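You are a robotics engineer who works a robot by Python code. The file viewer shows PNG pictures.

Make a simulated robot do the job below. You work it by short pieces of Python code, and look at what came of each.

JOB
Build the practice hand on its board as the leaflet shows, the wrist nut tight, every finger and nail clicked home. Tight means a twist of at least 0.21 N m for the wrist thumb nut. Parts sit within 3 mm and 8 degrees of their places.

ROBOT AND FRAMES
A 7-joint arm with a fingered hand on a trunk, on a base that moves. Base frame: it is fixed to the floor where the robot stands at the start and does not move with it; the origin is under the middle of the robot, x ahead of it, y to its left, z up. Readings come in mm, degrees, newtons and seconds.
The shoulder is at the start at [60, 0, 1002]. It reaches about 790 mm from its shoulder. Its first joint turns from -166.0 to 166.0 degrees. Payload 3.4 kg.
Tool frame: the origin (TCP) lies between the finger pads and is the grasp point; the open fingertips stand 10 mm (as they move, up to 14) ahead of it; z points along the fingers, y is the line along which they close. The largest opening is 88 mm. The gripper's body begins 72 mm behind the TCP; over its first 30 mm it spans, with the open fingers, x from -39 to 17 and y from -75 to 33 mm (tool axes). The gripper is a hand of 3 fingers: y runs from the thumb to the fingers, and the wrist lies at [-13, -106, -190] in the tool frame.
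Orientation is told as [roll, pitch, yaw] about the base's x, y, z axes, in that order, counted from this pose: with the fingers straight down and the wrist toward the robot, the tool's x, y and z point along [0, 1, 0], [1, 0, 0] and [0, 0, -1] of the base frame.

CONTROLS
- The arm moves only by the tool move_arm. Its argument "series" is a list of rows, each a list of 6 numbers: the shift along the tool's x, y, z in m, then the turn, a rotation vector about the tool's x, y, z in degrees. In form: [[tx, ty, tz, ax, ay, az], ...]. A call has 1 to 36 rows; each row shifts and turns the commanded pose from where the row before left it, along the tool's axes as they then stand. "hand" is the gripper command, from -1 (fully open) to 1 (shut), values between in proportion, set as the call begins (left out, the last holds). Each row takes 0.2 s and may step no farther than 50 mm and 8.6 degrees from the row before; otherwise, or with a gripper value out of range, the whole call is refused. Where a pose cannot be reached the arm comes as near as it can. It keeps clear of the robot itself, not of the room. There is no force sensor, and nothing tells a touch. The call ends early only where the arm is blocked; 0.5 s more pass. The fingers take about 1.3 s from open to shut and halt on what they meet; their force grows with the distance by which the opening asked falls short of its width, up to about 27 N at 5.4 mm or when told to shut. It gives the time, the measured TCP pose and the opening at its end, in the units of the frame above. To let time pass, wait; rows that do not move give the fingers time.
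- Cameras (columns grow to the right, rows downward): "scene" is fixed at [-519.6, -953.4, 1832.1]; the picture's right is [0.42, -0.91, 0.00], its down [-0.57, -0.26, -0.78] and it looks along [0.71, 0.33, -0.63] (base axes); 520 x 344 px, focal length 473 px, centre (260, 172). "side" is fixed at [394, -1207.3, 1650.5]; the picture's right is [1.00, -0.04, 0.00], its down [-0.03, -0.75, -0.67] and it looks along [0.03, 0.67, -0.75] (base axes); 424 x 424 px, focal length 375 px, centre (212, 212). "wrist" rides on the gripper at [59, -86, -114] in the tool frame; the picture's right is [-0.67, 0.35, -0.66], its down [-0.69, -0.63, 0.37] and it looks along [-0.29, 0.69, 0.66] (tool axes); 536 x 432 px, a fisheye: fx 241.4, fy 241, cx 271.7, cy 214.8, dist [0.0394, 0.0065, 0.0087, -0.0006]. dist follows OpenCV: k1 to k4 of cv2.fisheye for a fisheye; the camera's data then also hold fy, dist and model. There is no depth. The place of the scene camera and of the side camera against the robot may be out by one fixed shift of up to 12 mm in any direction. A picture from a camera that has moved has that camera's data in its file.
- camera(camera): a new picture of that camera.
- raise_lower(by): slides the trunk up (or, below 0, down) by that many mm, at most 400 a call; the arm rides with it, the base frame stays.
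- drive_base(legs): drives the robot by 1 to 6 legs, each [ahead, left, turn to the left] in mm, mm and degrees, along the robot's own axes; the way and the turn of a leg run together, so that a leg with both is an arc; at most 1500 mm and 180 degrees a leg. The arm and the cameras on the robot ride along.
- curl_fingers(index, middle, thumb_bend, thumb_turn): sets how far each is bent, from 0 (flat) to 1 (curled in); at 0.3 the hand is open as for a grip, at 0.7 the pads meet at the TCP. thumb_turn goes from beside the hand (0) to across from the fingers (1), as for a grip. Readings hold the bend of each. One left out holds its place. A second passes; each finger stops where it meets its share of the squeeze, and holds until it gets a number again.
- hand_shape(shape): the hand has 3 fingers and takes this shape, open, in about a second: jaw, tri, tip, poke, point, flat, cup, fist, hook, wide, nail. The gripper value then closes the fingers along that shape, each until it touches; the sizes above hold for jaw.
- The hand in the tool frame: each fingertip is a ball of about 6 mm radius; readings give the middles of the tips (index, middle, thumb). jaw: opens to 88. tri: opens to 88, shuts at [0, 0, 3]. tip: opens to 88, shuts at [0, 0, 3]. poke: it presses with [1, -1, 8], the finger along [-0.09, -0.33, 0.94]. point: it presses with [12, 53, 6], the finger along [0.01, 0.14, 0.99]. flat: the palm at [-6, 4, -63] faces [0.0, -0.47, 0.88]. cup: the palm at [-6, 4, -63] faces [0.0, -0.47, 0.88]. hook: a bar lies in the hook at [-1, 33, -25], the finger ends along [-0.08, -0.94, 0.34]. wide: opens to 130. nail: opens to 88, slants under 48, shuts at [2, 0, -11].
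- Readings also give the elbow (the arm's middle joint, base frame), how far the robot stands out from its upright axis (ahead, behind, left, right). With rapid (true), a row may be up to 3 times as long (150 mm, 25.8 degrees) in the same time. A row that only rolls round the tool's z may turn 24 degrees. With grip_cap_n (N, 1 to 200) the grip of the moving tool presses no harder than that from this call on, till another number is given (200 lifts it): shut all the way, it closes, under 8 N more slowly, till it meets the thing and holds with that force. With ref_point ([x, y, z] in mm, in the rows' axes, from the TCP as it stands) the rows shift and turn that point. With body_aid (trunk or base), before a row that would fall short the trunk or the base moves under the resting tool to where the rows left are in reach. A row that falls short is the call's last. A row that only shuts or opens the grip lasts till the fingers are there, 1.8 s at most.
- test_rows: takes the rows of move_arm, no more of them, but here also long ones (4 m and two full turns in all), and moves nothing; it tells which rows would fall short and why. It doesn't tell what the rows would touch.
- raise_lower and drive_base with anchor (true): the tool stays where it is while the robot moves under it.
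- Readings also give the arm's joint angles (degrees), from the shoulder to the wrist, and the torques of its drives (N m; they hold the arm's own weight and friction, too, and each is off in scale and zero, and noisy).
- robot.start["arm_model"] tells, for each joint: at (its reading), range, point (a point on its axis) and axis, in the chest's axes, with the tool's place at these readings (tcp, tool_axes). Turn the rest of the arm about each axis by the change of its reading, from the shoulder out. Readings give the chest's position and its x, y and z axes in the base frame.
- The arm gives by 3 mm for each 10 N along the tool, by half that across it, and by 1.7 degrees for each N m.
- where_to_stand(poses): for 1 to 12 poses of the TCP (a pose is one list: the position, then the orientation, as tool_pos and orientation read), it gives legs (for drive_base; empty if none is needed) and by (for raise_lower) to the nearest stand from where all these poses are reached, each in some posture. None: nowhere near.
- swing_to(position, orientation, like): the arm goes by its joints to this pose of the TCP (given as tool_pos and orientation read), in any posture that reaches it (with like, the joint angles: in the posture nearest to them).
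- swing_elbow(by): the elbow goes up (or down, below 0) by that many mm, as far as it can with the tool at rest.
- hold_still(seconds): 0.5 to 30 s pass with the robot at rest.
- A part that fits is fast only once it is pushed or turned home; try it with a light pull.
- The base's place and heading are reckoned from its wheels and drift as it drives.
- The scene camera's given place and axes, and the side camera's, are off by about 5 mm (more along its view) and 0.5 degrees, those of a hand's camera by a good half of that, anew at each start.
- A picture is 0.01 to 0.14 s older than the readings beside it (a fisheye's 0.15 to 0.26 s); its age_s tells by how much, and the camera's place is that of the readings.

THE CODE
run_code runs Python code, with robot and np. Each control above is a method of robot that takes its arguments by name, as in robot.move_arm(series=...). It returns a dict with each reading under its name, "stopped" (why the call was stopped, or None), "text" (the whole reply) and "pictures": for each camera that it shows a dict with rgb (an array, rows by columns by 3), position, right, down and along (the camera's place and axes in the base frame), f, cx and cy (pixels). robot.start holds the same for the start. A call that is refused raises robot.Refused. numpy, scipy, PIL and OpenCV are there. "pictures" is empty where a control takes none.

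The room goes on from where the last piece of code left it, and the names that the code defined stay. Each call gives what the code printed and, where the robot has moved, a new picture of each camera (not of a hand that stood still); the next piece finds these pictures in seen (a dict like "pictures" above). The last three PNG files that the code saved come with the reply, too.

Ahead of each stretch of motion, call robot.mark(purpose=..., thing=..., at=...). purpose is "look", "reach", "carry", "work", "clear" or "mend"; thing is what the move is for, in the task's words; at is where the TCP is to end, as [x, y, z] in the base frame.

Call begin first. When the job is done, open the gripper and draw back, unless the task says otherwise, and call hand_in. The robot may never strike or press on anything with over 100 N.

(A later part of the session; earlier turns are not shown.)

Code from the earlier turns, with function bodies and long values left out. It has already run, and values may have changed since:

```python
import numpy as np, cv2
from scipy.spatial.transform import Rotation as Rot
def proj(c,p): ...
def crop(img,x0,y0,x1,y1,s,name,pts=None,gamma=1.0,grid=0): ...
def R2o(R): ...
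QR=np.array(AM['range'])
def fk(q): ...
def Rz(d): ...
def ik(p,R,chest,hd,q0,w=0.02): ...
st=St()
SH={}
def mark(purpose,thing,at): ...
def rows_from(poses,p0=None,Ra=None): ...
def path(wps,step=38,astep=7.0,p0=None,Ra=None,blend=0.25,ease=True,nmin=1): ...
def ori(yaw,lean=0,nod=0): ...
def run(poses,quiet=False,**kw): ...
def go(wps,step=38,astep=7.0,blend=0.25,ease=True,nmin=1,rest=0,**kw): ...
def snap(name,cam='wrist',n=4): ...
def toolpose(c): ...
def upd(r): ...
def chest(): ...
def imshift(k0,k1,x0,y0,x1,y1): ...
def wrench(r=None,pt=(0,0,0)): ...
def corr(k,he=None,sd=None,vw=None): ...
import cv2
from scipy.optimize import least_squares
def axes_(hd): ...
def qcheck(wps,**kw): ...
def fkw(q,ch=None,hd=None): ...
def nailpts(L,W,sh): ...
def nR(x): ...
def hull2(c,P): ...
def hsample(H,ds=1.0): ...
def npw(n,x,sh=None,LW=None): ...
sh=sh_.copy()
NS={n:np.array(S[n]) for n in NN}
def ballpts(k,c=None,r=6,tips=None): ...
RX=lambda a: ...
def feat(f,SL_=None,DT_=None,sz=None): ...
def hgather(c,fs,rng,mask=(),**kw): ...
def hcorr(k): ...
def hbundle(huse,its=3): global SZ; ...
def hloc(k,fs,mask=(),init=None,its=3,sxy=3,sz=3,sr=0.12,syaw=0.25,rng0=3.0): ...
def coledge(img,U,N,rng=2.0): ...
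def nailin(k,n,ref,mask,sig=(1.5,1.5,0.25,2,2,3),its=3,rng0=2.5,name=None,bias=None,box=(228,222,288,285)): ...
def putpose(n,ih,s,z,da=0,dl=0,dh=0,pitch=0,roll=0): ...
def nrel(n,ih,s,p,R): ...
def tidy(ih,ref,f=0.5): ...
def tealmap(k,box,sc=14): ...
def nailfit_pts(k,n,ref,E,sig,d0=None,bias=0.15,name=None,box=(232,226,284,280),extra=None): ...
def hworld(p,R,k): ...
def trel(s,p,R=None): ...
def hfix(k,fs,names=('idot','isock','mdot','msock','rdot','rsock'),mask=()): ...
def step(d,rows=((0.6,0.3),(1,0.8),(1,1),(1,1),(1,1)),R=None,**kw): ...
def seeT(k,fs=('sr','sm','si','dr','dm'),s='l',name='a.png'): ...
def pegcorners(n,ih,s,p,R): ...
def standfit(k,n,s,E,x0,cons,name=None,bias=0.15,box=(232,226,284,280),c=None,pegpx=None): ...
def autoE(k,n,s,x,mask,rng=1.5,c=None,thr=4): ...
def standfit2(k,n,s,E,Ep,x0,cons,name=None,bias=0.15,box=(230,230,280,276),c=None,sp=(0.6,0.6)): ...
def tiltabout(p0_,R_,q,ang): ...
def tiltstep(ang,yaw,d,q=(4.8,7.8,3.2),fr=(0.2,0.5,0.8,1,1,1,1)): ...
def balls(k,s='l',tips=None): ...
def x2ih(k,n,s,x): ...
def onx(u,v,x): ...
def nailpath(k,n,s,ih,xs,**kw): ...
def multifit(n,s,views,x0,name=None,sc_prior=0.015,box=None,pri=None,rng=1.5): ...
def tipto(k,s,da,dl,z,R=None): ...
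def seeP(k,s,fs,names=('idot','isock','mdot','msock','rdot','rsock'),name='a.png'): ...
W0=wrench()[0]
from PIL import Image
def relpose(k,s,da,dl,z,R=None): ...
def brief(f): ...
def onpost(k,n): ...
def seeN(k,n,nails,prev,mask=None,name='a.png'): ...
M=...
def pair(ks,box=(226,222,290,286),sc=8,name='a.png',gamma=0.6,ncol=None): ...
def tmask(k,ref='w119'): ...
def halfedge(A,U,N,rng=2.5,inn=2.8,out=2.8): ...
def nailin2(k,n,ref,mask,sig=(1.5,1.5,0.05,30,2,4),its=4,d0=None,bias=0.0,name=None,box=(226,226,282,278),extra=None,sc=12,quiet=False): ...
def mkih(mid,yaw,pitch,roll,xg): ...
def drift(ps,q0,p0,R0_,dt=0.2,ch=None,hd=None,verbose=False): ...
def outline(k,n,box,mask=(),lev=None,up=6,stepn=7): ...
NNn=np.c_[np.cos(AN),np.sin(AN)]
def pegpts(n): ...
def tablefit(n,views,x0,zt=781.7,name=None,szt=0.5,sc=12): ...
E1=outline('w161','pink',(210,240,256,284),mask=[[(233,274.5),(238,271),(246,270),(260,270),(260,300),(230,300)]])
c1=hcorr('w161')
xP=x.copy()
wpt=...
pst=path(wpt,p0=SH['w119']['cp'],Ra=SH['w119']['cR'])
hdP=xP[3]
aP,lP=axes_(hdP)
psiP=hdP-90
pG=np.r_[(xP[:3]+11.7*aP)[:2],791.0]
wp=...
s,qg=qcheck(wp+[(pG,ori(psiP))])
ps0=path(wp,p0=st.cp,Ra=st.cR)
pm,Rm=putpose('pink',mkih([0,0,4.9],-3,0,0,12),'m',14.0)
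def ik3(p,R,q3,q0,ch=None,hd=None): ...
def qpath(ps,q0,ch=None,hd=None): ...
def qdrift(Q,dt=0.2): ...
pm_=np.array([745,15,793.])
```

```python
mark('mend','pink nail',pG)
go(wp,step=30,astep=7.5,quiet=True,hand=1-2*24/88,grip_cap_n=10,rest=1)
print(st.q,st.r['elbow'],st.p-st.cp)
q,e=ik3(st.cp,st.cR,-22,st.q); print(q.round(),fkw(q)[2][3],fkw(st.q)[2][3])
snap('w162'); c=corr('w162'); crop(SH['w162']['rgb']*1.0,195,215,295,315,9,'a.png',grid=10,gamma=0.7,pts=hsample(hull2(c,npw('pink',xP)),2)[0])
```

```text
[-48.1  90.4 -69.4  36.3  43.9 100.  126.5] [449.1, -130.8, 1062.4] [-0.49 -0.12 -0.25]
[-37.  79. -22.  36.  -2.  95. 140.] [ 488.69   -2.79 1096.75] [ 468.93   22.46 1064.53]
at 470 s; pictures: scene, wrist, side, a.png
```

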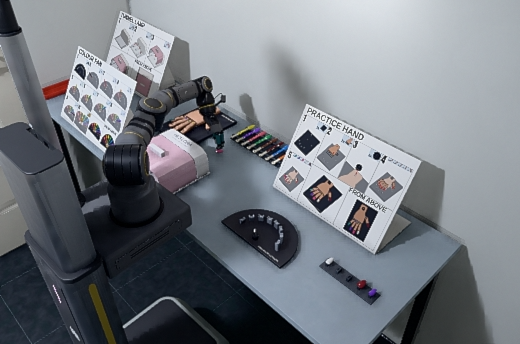

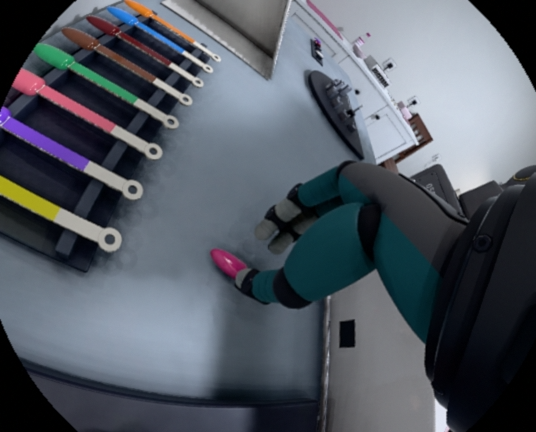

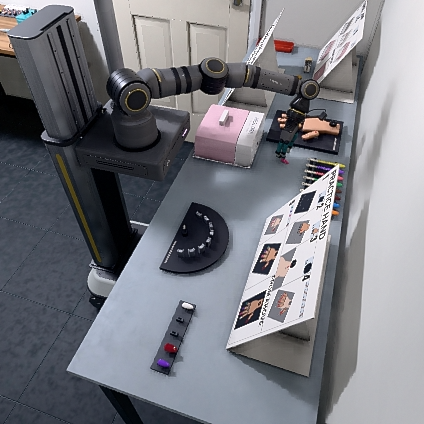

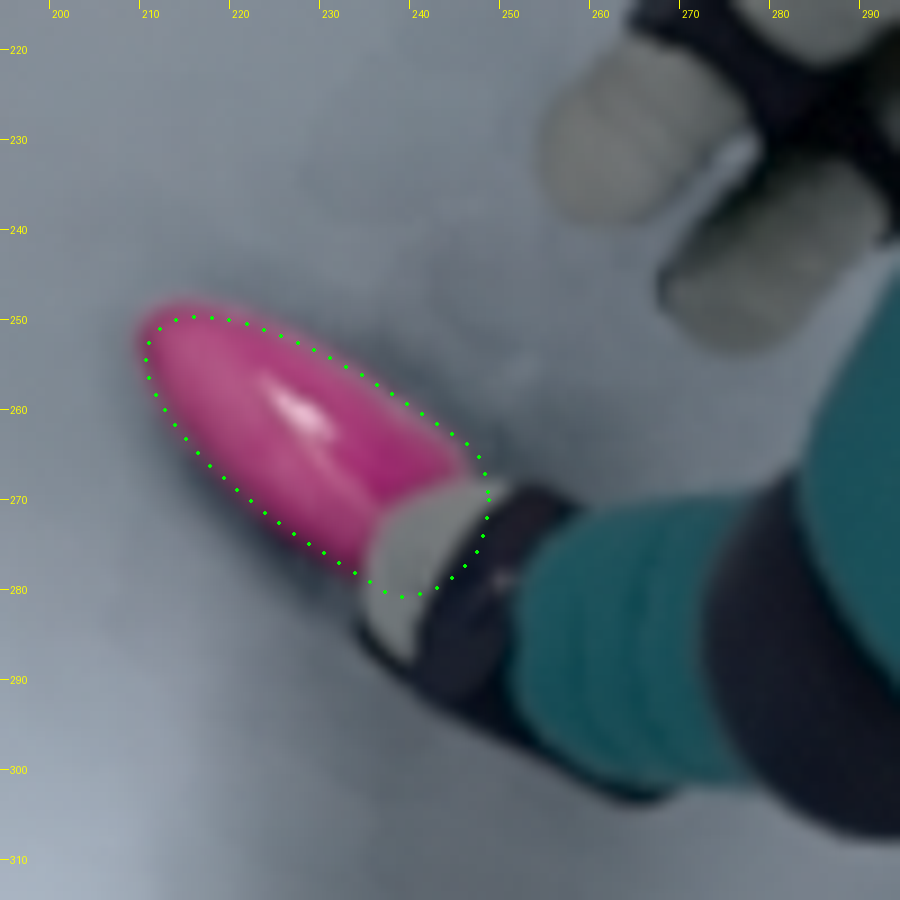

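```python
upd(robot.swing_elbow(by=33)); print(st.q,st.r['elbow'],st.p-st.cp,st.r['time_s'],st.r['text'][:200])
snap('w163'); c=corr('w163'); crop(SH['w163']['rgb']*1.0,195,215,295,315,9,'a.png',grid=10,gamma=0.7,pts=hsample(hull2(c,npw('pink',xP)),2)[0]); print(toolpose(c)[0],R2o(toolpose(c)[1]),toolpose(corr('w162'))[0],R2o(toolpose(corr('w162'))[1]))
```

```text
[-42.3  87.8 -46.5  32.1  23.   95.8 133.8] [458.0, -150.7, 1086.3] [-0.52 -0.34 -0.75] 470.8 time_s: 470.8
tool_pos: [697.8, -215.6, 814.0]
orientation: [0.0, 0.1, -131.2]
width: 25.4
shape: jaw
bend: [0.59, 0.6, 0.58, 1.0]
fingertips: [[4.6, 17.3, 3.2], [-8.9, 17.3, 2.7], [0.4, -17.7, 1.4]]

[729.62  27.17 816.08] [  -0.12    0.09 -111.35] [729.38  27.64 817.21] [  -0.15    0.08 -111.45]
at 471 s; pictures: scene, wrist, side, a.png
```

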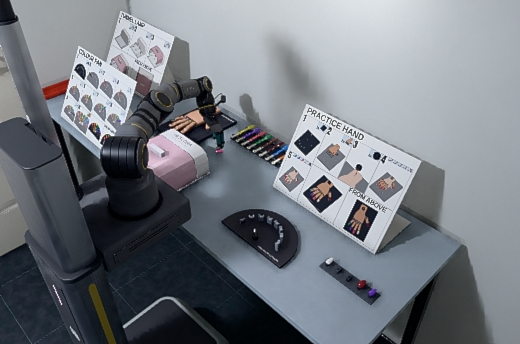

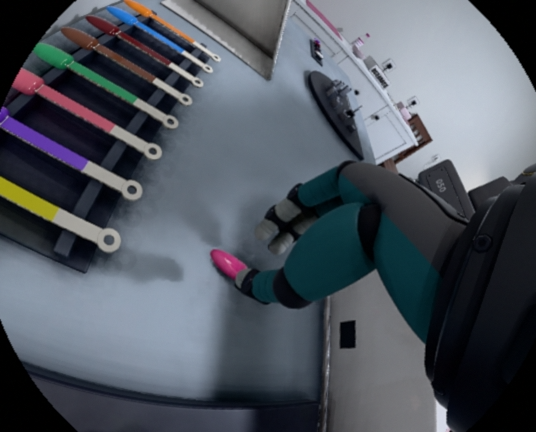

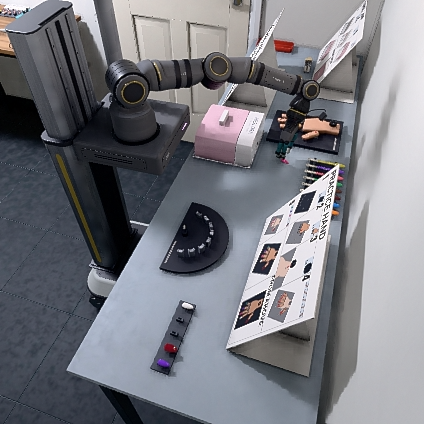

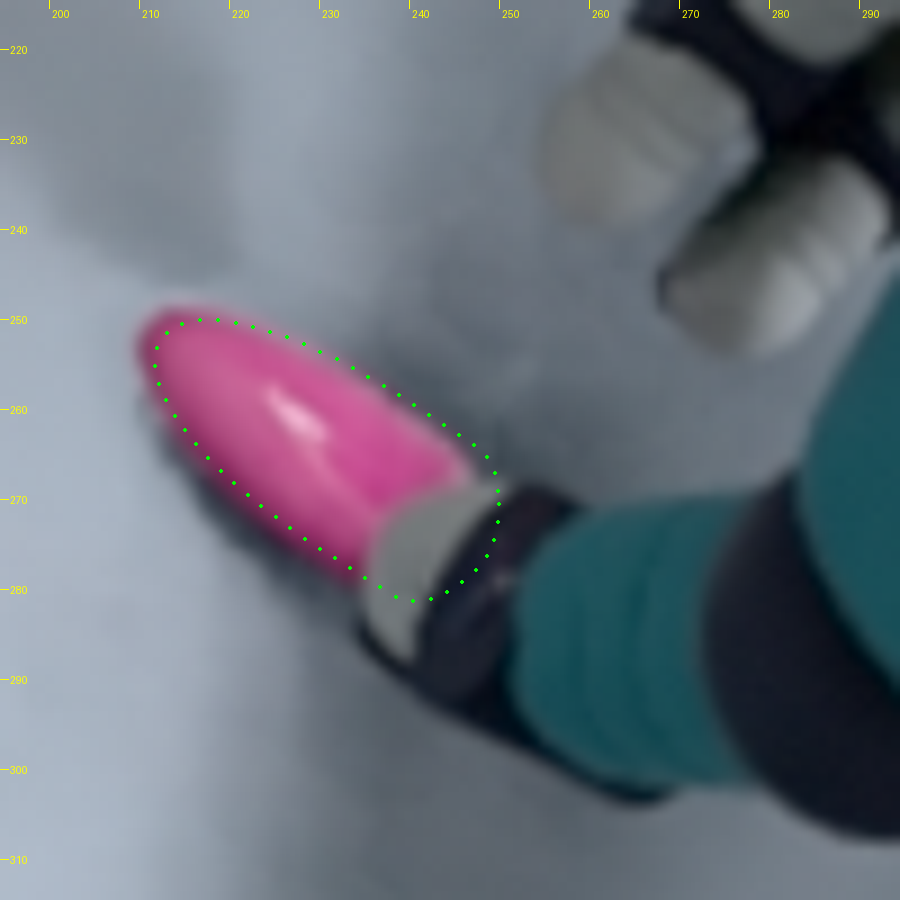

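```python
upd(robot.swing_elbow(by=14)); print(st.q,st.r['elbow'],st.p-st.cp,st.r['time_s'])
snap('w164'); c=corr('w164'); print(toolpose(c)[0],R2o(toolpose(c)[1]))
MT=[[(233,277),(236,270),(243,266),(252,265),(265,268),(265,300),(233,295)]]
E2=outline('w164','pink',(204,242,254,286),mask=MT); E3=outline('w162','pink',(204,242,254,286),mask=MT)
x=tablefit('pink',[(c,E2)],xP,name='a.png'); x=tablefit('pink',[(corr('w162'),E3)],xP)
x=tablefit('pink',[(c,E2),(corr('w162'),E3),(c1,E1)],xP,szt=3); x=tablefit('pink',[(c,E2),(corr('w162'),E3),(corr('w161'),E1)],xP,szt=3,name='b.png',sc=8)
```

```text
[-42.3  87.6 -46.6  32.3  23.1  95.8 133.8] [458.0, -150.7, 1086.3] [-0.46 -0.21 -0.25] 471.6
[730.13  26.67 817.15] [  -0.06    0.18 -111.53]
[720.3  32.5 789.2 -25.5 -14.3   0.2] cost 5.1 sd [0.27 0.26 0.53 0.69 0.87 0.88]
[720.1  33.1 789.2 -25.6 -14.3   1.9] cost 3.8 sd [0.27 0.25 0.53 0.66 0.88 0.79]
[719.4  32.6 788.1 -24.6 -12.2  -0.6] cost 103.6 sd [0.07 0.07 0.1  0.3  0.42 0.52]
[719.8  32.1 788.  -24.5 -13.    0.4] cost 92.7 sd [0.07 0.08 0.11 0.31 0.4  0.5 ]
at 472 s; pictures: scene, wrist, side, a.png, b.png
```

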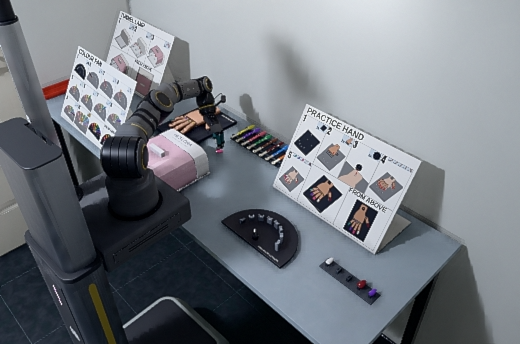

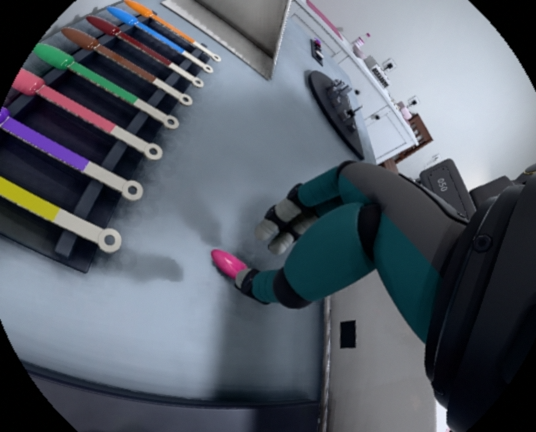

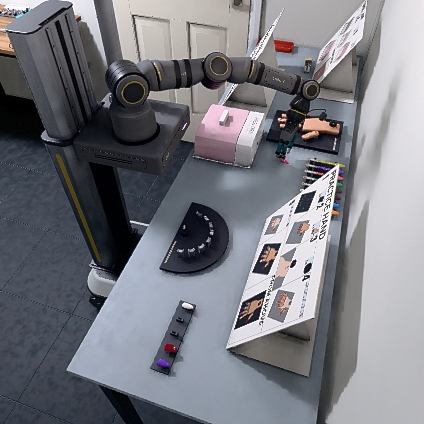

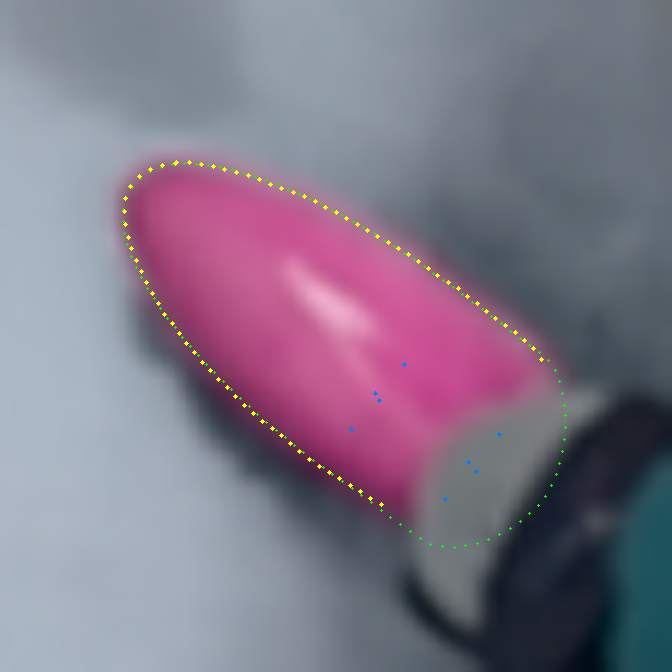

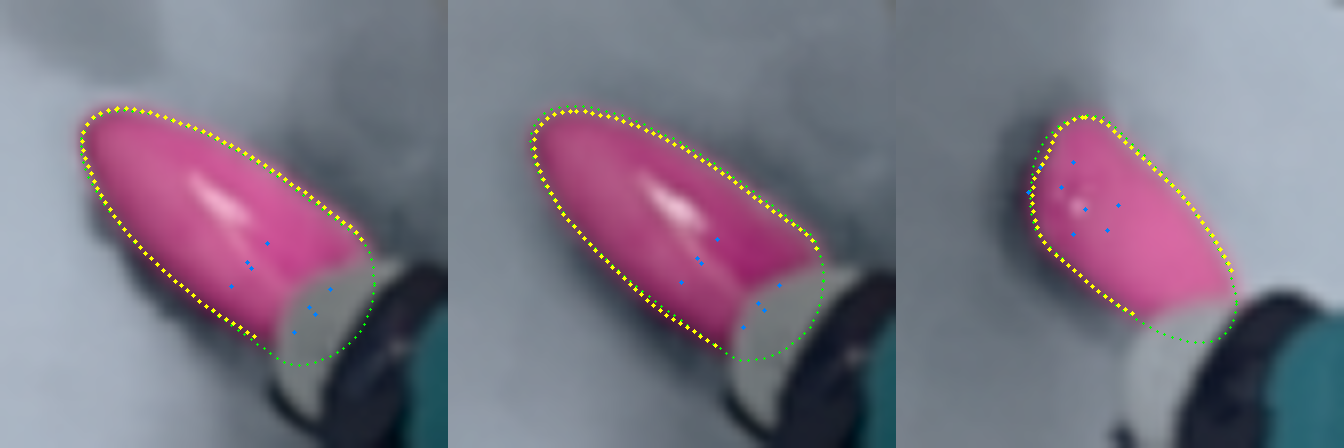

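```python
def freefit(n,views,x0,sv=1.0):
    B=nailpts(*NS[n],sh)*0.99
    def f(z):
        P=B@nR(z).T+z[:3]; r=[(((E@NNn.T)-(np.asarray(proj(c,P+z[6+3*i:9+3*i]))@NNn.T).max(0)).max(1))/0.35 for i,(c,E) in enumerate(views)]
        return np.concatenate(r+[z[6:]/sv])
    sol=least_squares(f,np.r_[x0,np.zeros(3*len(views))],loss='soft_l1',f_scale=1.5); z=sol.x
    print(np.round(z,1),'cost',round(sol.cost,1),'sd',np.round(np.sqrt(np.diag(np.linalg.inv(sol.jac.T@sol.jac)))[:6],2)); return z
z=freefit('pink',[(c,E2),(corr('w162'),E3),(corr('w161'),E1)],xP)
P=nailpts(*NS['pink'],sh)*0.99@nR(z).T+z[:3]; print(P[:,2].min(),(pegpts('pink')@nR(z).T+z[:3])[:,2].min())
```

```text
[719.6  31.8 786.8 -24.1 -12.2  -0.3  -0.1  -0.1   0.5  -0.9  -0.1  -0.5   1.1   0.2   0. ] cost 19.0 sd [0.76 0.65 0.86 0.3  0.41 0.67]
780.4536960251663 779.7172906731839
at 472 s; pictures: none, as the robot has not moved
```

```python
xP2=np.r_[z[:3]+z[6:9],z[3:6]]; aP,lP=axes_(xP2[3]); Rg=ori(xP2[3]-90)
pg=np.r_[(xP2[:3]+11.7*aP+Rg@[0,0.4,0])[:2],793.0]
pt,Rt=toolpose(corr('w164')); pT=st.cp+(pg-pt); RT=Rg@Rt.T@st.cR; P0=st.cp.copy(); print(pT-P0,R2o(RT))
fr=[(0.35,0.08),(0.8,0.28),(1,0.55),(1,0.78),(1,0.92),(1,0.98),(1,1),(1,1)]
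Rm_=Rot.from_matrix(RT@st.cR.T).as_rotvec(); Ra=st.cR.copy()
run([(P0+(pT-P0)*[f,f,g],Rot.from_rotvec(Rm_*f).as_matrix()@Ra) for f,g in fr],quiet=True,hand=1-2*19.5/88,grip_cap_n=10)
def seeG(k,mask,box=(222,228,282,280)):
    snap(k); c=corr(k); p,R=toolpose(c); print(st.r['fingertips'],'read-cmd',np.round(st.p-st.cp,1),'F',np.round(wrench()[0]-W0,1),'t',st.r['time_s'],'fk',p)
    E=outline(k,'pink',box,mask=mask); B=nailpts(*NS['pink'],sh)*0.99
    def f(d):
        x=xP2+np.r_[d,0,0]; P=B@nR(x).T+x[:3]; return np.r_[(((E@NNn.T)-(np.asarray(proj(c,P))@NNn.T).max(0)).max(1))/0.35,d/[1.2,1.2,1.0,0.7]]
    sol=least_squares(f,np.zeros(4),loss='soft_l1',f_scale=1.5); x=xP2+np.r_[sol.x,0,0]; print('shift',sol.x.round(2),'cost',round(sol.cost,1),'rear in tool',(R.T@(x[:3]-p)).round(2),'yaw',round(x[3]-90-R2o(R)[2],1))
    crop(SH[k]['rgb']*1.0,215,215,305,300,11,'a.png',grid=10,gamma=0.7,pts=np.vstack([hsample(hull2(c,B@nR(x).T+x[:3]),2)[0],ballpts(k,c)]))
seeG('w165',M[:1])
```

```text
[ -0.13  -0.14 -24.15] [   0.06   -0.18 -114.22]
[[5.0, 15.0, 4.0], [-8.6, 15.2, 4.1], [-0.3, -16.4, 1.9]] read-cmd [-0.3  0.8  0. ] F [-0.5 -0.4 -0.4] t 473.4 fk [728.33  27.7  792.34]
shift [-0.89  0.38 -0.97  0.85] cost 6.6 rear in tool [-10.67  -0.03   5.95] yaw 0.7
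at 473 s; pictures: scene, wrist, side, a.png
```

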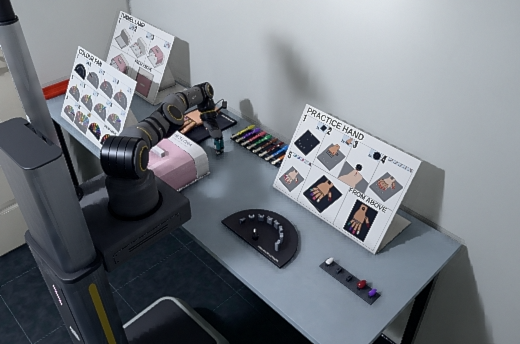

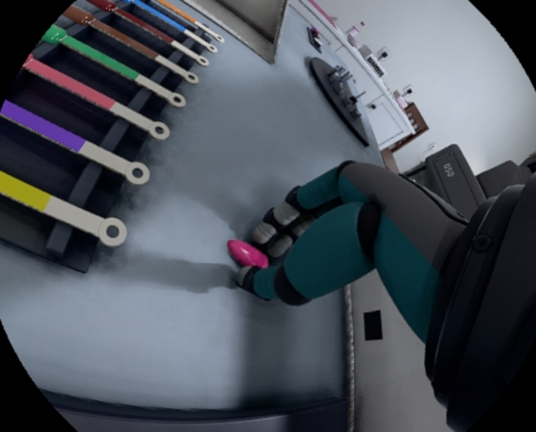

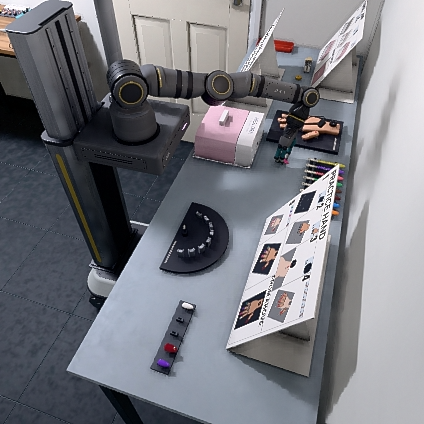

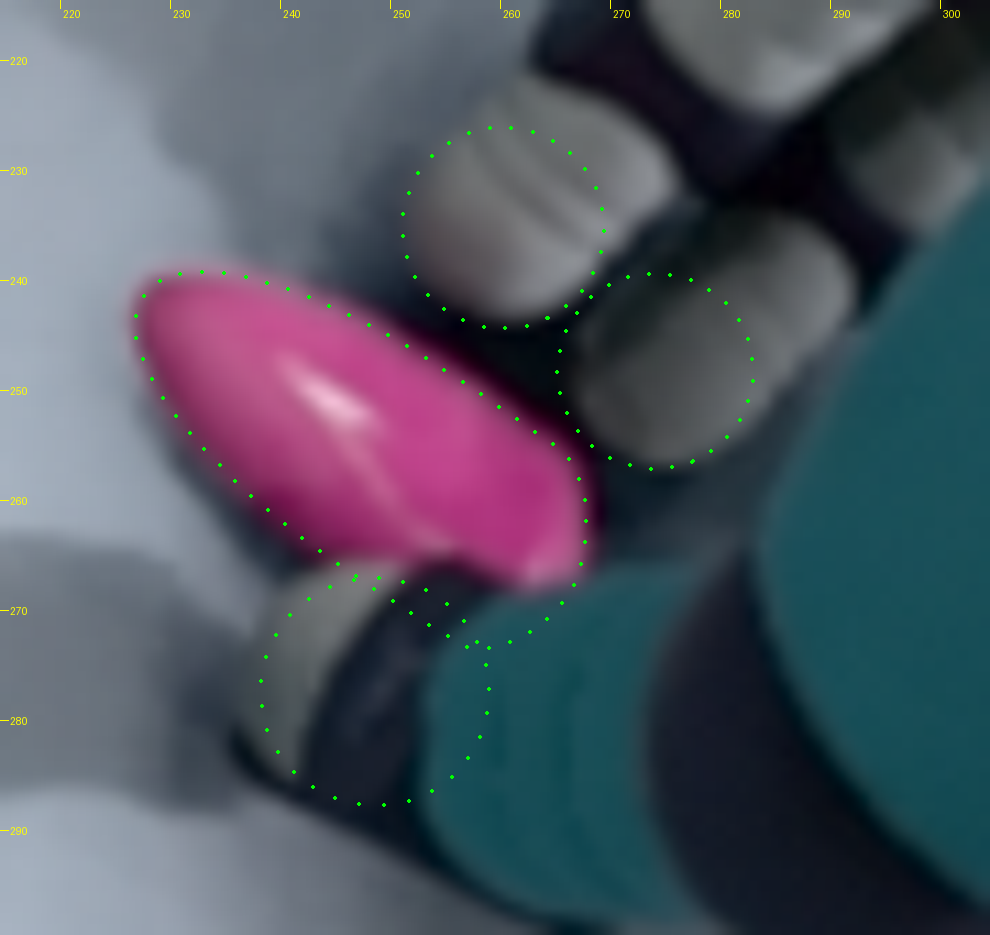

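```python
d=st.cR@np.array([1.1,0.3,0]); d[2]=-4.2
step(d,rows=((0.6,0.4),(1,0.75),(1,0.95),(1,1),(1,1),(1,1)))
seeG('w166',M[:1]); print(imshift('w165','w166',90,210,135,255),imshift('w165','w166',252,268,285,295),imshift('w165','w166',250,222,275,243))
```

```text
[[4.6, 15.4, 3.5], [-9.2, 16.1, 2.8], [-0.3, -16.4, 1.9]] read-cmd [-2.   0.8  3.3] F [-1.5  0.4  5.3] t 474.6 fk [728.53  28.39 791.54]
shift [-0.44  1.22 -0.75  0.94] cost 6.4 rear in tool [-10.51  -0.26   4.92] yaw 0.9
(array([-0.96, -0.85]), 0.995) (array([-0.05,  0.08]), 0.998) (array([ 0.39, -0.16]), 0.992)
at 475 s; pictures: scene, wrist, side, a.png
```

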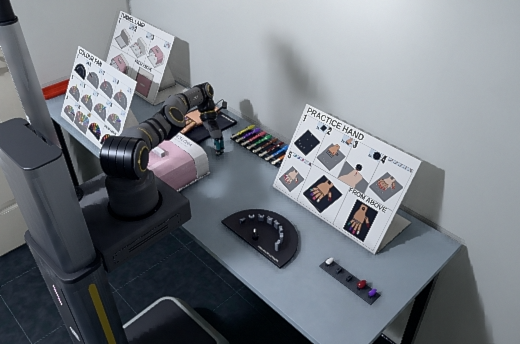

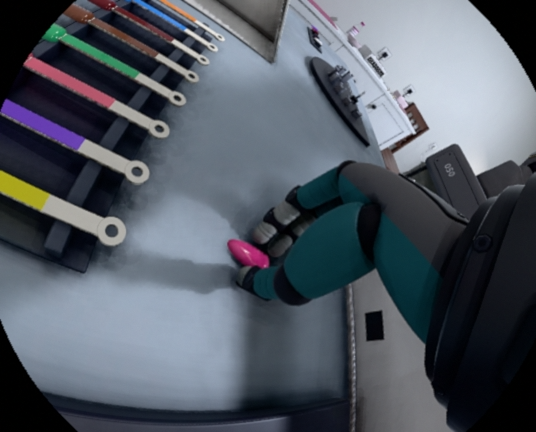

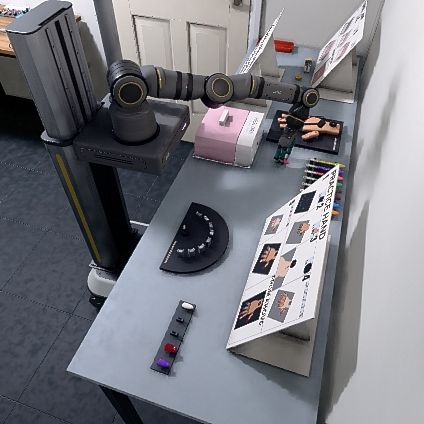

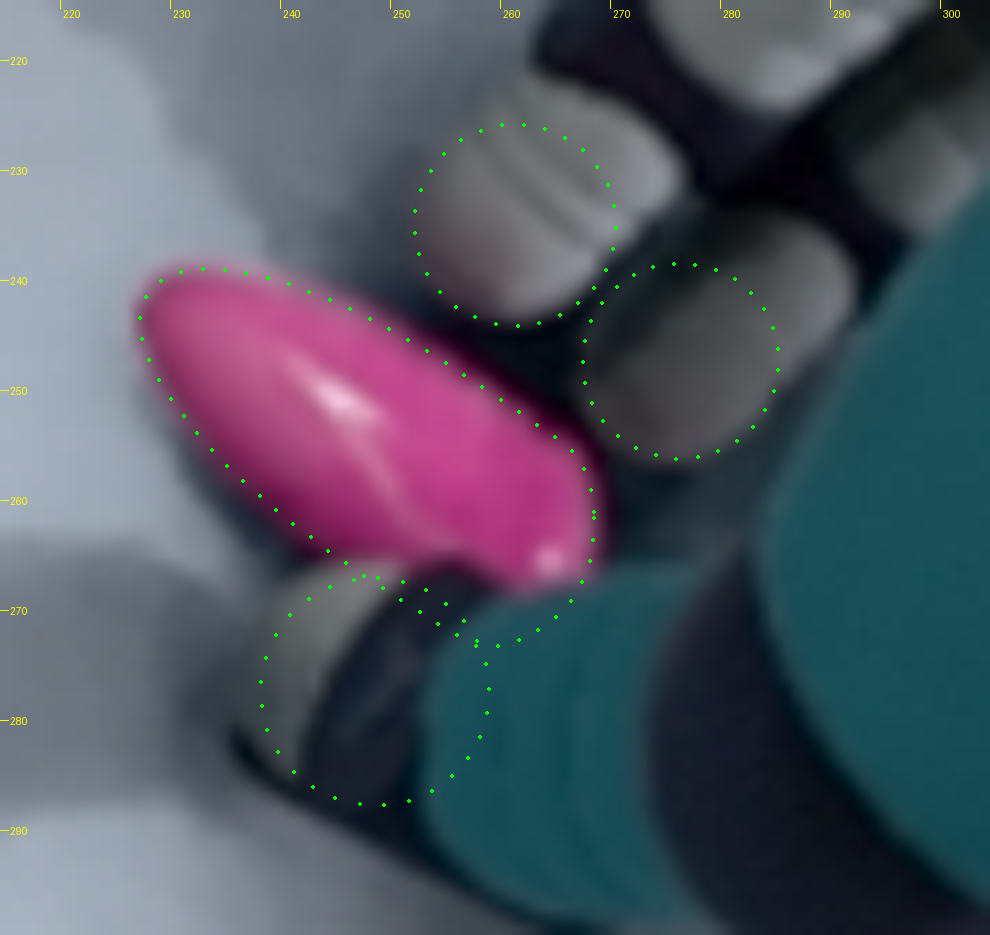

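```python
d=st.cR@np.array([0.4,-0.7,0]); d[2]=2.9
step(d,rows=((0.3,0.6),(0.8,1),(1,1),(1,1),(1,1)))
seeG('w167',M[:1]); print(imshift('w166','w167',90,210,135,255),imshift('w166','w167',252,268,285,295),imshift('w166','w167',250,222,275,243))
```

```text
[[4.8, 16.8, 3.3], [-9.2, 16.1, 2.8], [-0.3, -16.4, 1.9]] read-cmd [-2.4 -0.1  0.5] F [-0.  -0.   1.1] t 475.7 fk [727.93  28.29 792.52]
shift [-1.38  1.78  0.16  0.81] cost 6.3 rear in tool [-11.09  -0.73   4.98] yaw 0.7
(array([0.24, 1.71]), 0.995) (array([-0.1 ,  0.04]), 0.997) (array([ 0.13, -0.31]), 0.993)
at 476 s; pictures: scene, wrist, side, a.png
```

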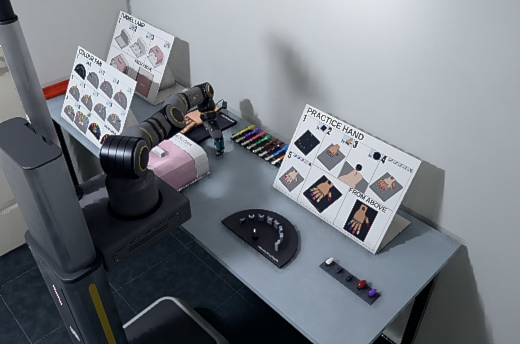

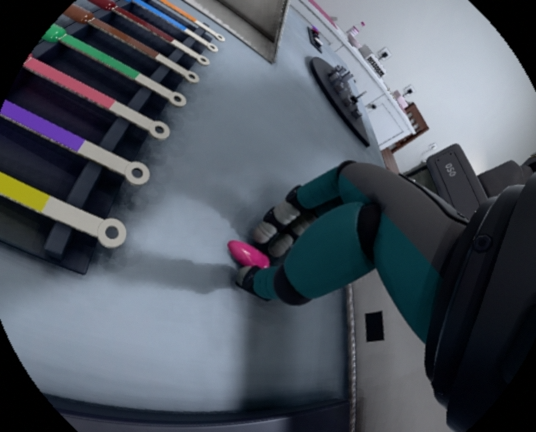

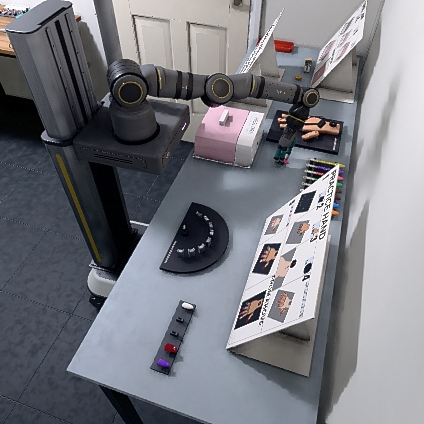

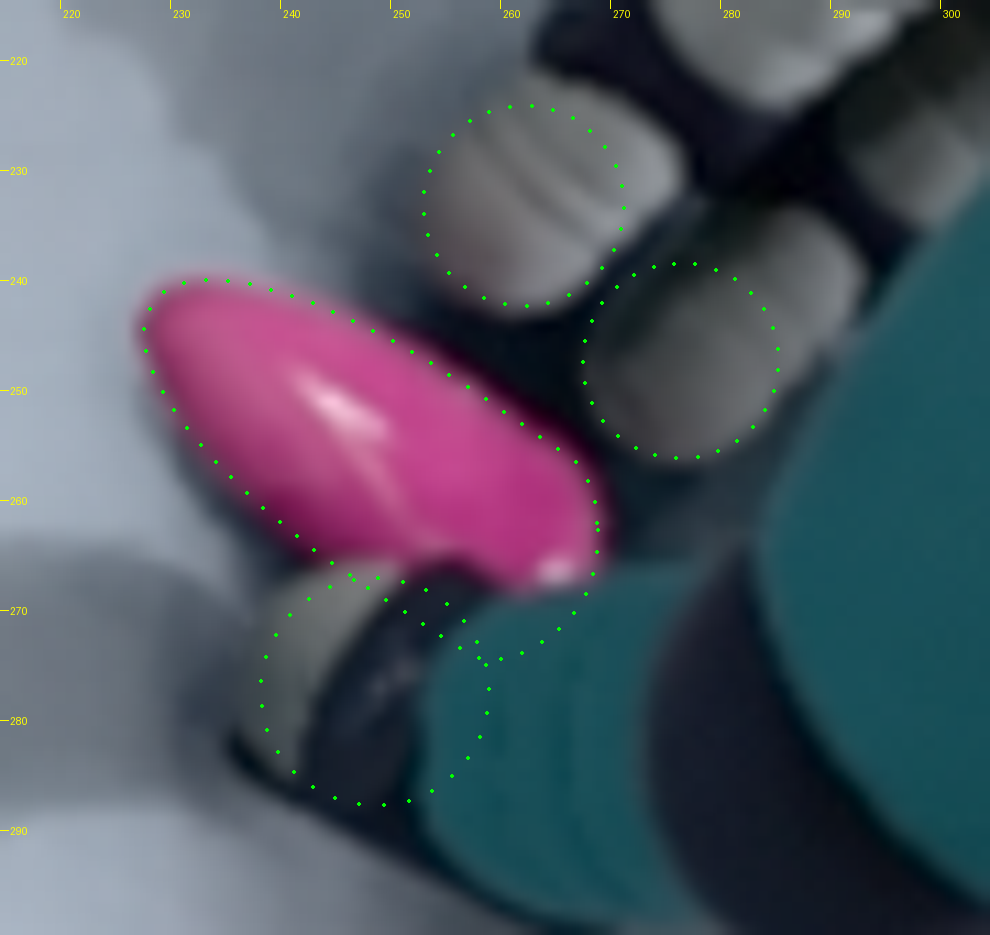

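```python
upd(robot.move_arm(series=[[0]*6],hand=1,grip_cap_n=3))
MG=[[(236,266),(241,260),(249,259.5),(256,257),(262,259.5),(274,258),(300,250),(330,320),(262,303),(236,290)]]
seeG('w168',MG); print(imshift('w167','w168',90,210,135,255),imshift('w167','w168',252,268,285,295),imshift('w167','w168',252,222,275,240))
pair(['w167','w168','w157'],box=(220,215,295,295),sc=6,name='b.png')
```

```text
[[5.0, 8.5, 5.1], [-9.1, 8.8, 4.1], [-0.2, -12.2, 3.2]] read-cmd [-2.2 -0.4  1.8] F [-1.3 -1.7  2.4] t 476.5 fk [727.97  27.98 793.2 ]
shift [-0.61  0.6   2.03  2.33] cost 7.3 rear in tool [-10.06  -0.22   3.79] yaw 2.3
Traceback (most recent call last):
  File "code324", line 3, in <module>
    seeG('w168',MG); print(imshift('w167','w168',90,210,135,255),imshift('w167','w168',252,268,285,295),imshift('w167','w168',252,222,275,240))
                                                                                                        ~~~~~~~^^^^^^^^^^^^^^^^^^^^^^^^^^^^^^^
  File "code53", line 7, in imshift
    cc,w=cv2.findTransformECC(a[0][y0:y1,x0:x1].copy(),a[1],w,cv2.MOTION_TRANSLATION,(3,60,1e-6),None,1)
         ~~~~~~~~~~~~~~~~~~~~^^^^^^^^^^^^^^^^^^^^^^^^^^^^^^^^^^^^^^^^^^^^^^^^^^^^^^^^^^^^^^^^^^^^^^^^^^^
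cv2.error: OpenCV(4.12.0) /io/opencv/modules/video/src/ecc.cpp:589: error: (-7:Iterations do not converge) The algorithm stopped before its convergence. The correlation is going to be minimized. Images may be uncorrelated or non-overlapped in function 'findTransformECC'
at 477 s; pictures: scene, wrist, side, a.png
```

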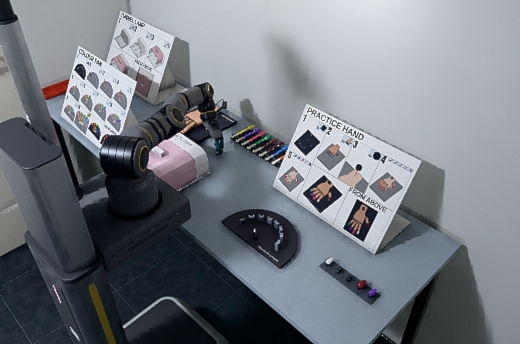

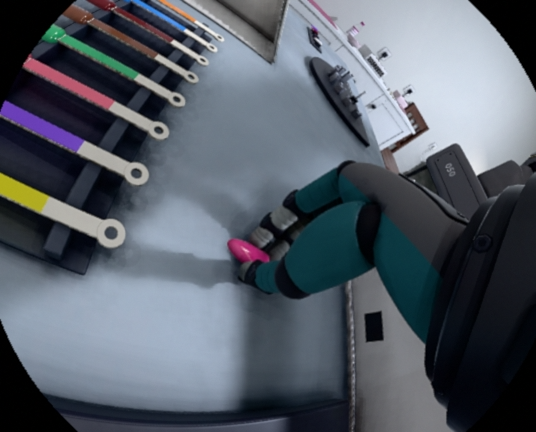

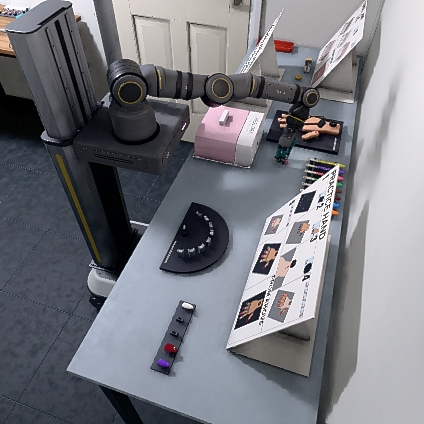

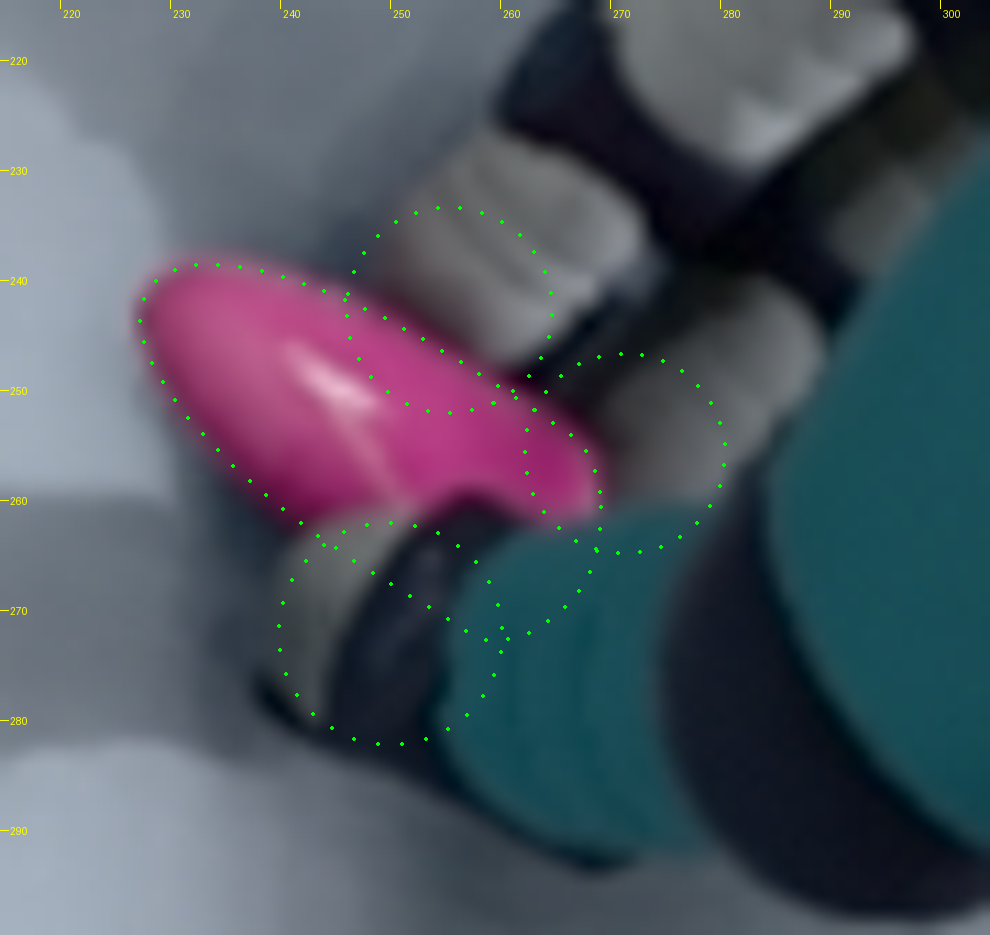

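```python
step([-1.5,0,5.5],rows=((0.5,0.3),(1,0.6),(1,0.9),(1,1),(1,1)))
seeG('w169',MG)
pair(['w167','w168','w169','w157'],box=(220,215,295,295),sc=7,name='b.png',ncol=2)
```

```text
[[4.2, 8.0, 3.4], [-10.1, 9.4, 2.7], [-0.1, -9.5, 1.6]] read-cmd [0.5 1.8 0.6] F [-0.6 -0.2 -0.5] t 478.3 fk [729.39  29.03 798.77]
shift [-0.25  1.82  3.11  3.08] cost 537.2 rear in tool [-11.1    0.04   8.3 ] yaw 2.9
at 478 s; pictures: scene, wrist, side, a.png, b.png
```

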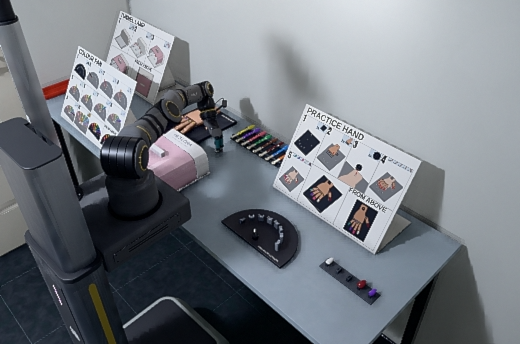

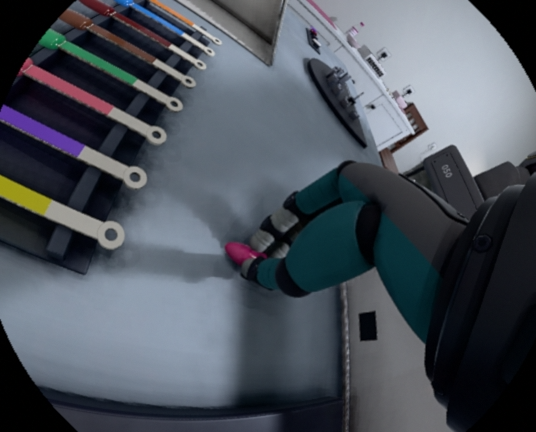

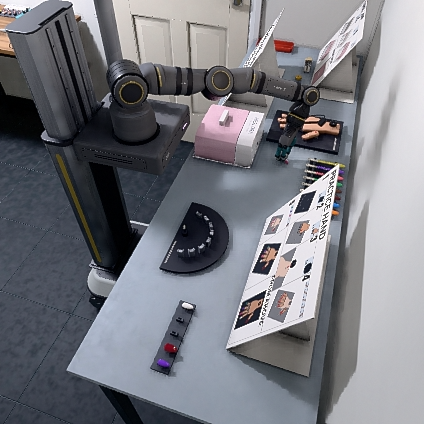

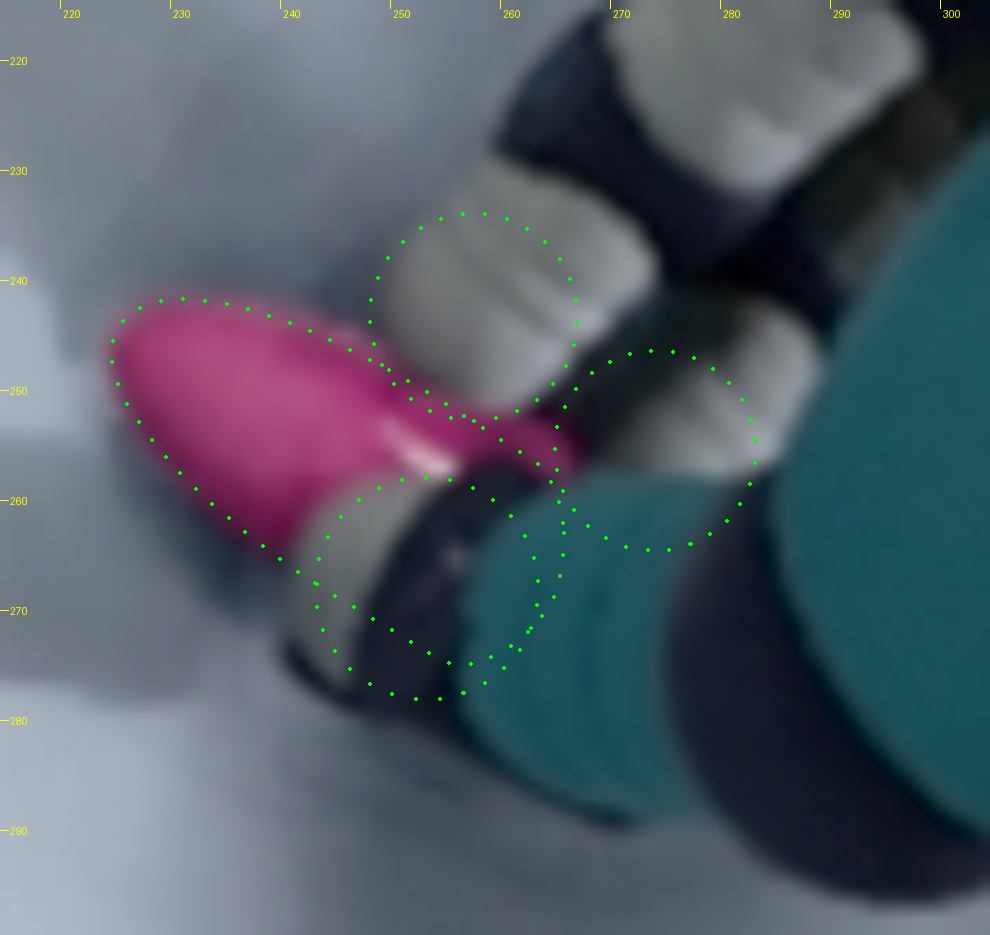

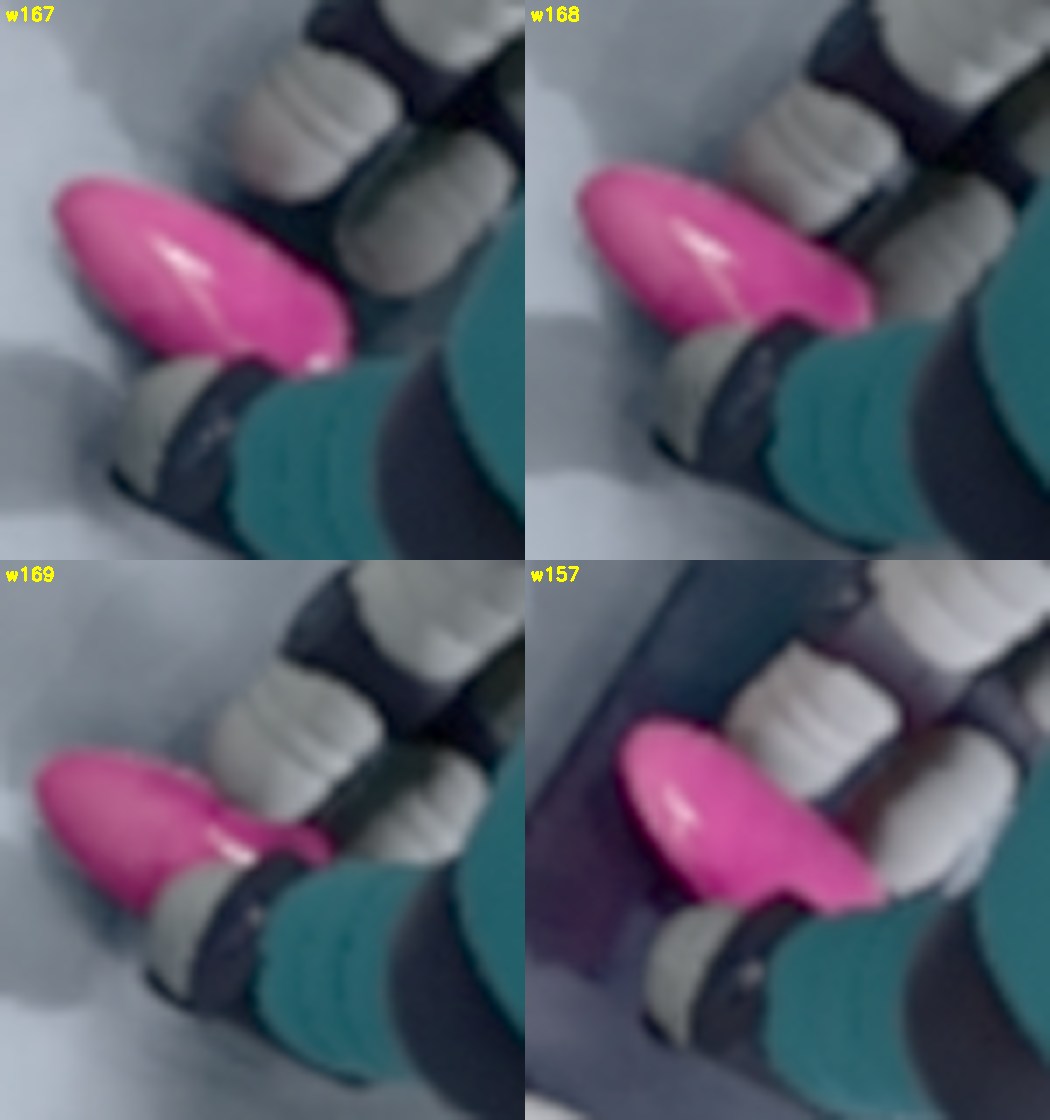

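```python
r=robot.camera(camera='wrist'); print(r['text'][:300])
snap('w170'); pair(['w168','w169','w170'],box=(215,215,295,295),sc=6,name='b.png')
```

```text
taken
at 478 s; pictures: b.png
```

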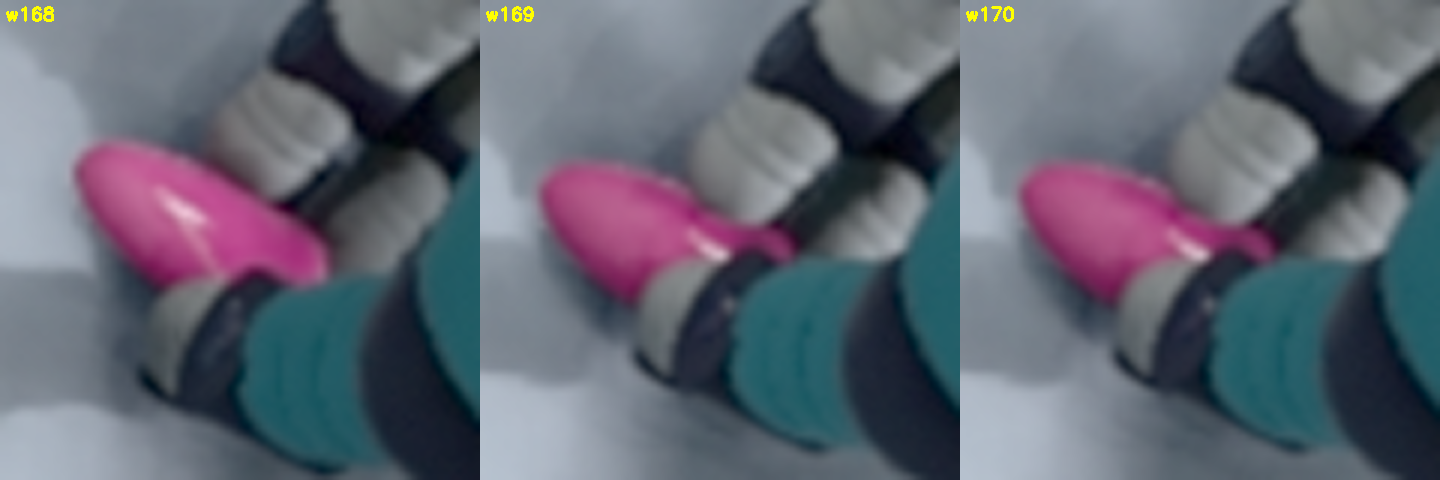

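```python
k='w170'; c=corr(k)
MH=[[(240,266),(244,259),(250,256),(257,255),(263,256),(268,257),(275,256),(300,250),(330,320),(262,303),(236,290)],[(246,241),(248,248),(253,253),(260,254.5),(262,250),(275,240),(262,225),(250,230)]]
E4=outline(k,'pink',(218,234,275,275),mask=MH); print(len(E4))
def genfit(n,c,E,x0,cons,name=None,box=(215,230,280,285),sc=12,scale=0.99):
    B=nailpts(*NS[n],sh)*scale
    def f(x):
        P=B@nR(x).T+x[:3]; return np.r_[(((E@NNn.T)-(np.asarray(proj(c,P))@NNn.T).max(0)).max(1))/0.35,cons(x,P,pegpts(n)@nR(x).T+x[:3])]
    sol=least_squares(f,x0,loss='soft_l1',f_scale=1.5); x=sol.x; P=B@nR(x).T+x[:3]; Q=pegpts(n)@nR(x).T+x[:3]
    print(np.round(x,1),'cost',round(sol.cost,1),'sd',np.round(np.sqrt(np.diag(np.linalg.inv(sol.jac.T@sol.jac+1e-9*np.eye(6)))),2),'low',P[:,2].min().round(1),Q[:,2].min().round(1))
    x0_,y0,x1,y1=box; im=cv2.resize((255*(c['rgb'][y0:y1,x0_:x1]/255.)**0.6).astype(np.uint8),None,fx=sc,fy=sc,interpolation=cv2.INTER_CUBIC)
    t=lambda p:(int(round((p[0]-x0_+0.5)*sc)),int(round((p[1]-y0+0.5)*sc)))
    for p in hsample(hull2(c,P),1.0)[0]: cv2.circle(im,t(p),1,(0,255,0),-1)
    for p in proj(c,Q): cv2.circle(im,t(p),2,(0,128,255),-1)
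    for p in E: cv2.circle(im,t(p),2,(255,255,0),-1)
    genfit.im=im
    if name: Image.fromarray(im).save(name)
    return x
for zt in (780.5,782.5):
    x=genfit('pink',c,E4,xP2,lambda x,P,Q:[(P[:,2].min()-zt)/0.3],name='a.png')
    p,R=toolpose(c); print((R.T@(x[:3]-p)).round(1))
E5=outline('w168','pink',(218,230,275,275),mask=MG)
x=genfit('pink',corr('w168'),E5,xP2,lambda x,P,Q:[(P[:,2].min()-782.5)/0.3],name='b.png')
```

```text
58
[719.4  32.2 793.1 -22.1 -24.3  -9.3] cost 24.8 sd [1.76 1.33 2.49 4.31 5.31 1.78] low 780.5 783.8
[-10.4   1.1   5.7]
[719.6  32.5 793.5 -20.  -21.3  -7.2] cost 24.5 sd [1.24 1.12 1.98 3.3  4.12 1.64] low 782.5 784.8
[-10.4   0.8   5.2]
[718.6  32.1 789.  -22.  -12.4  -1.5] cost 1.9 sd [0.35 0.4  0.64 1.12 1.29 1.  ] low 782.5 781.8
at 478 s; pictures: a.png, b.png
```

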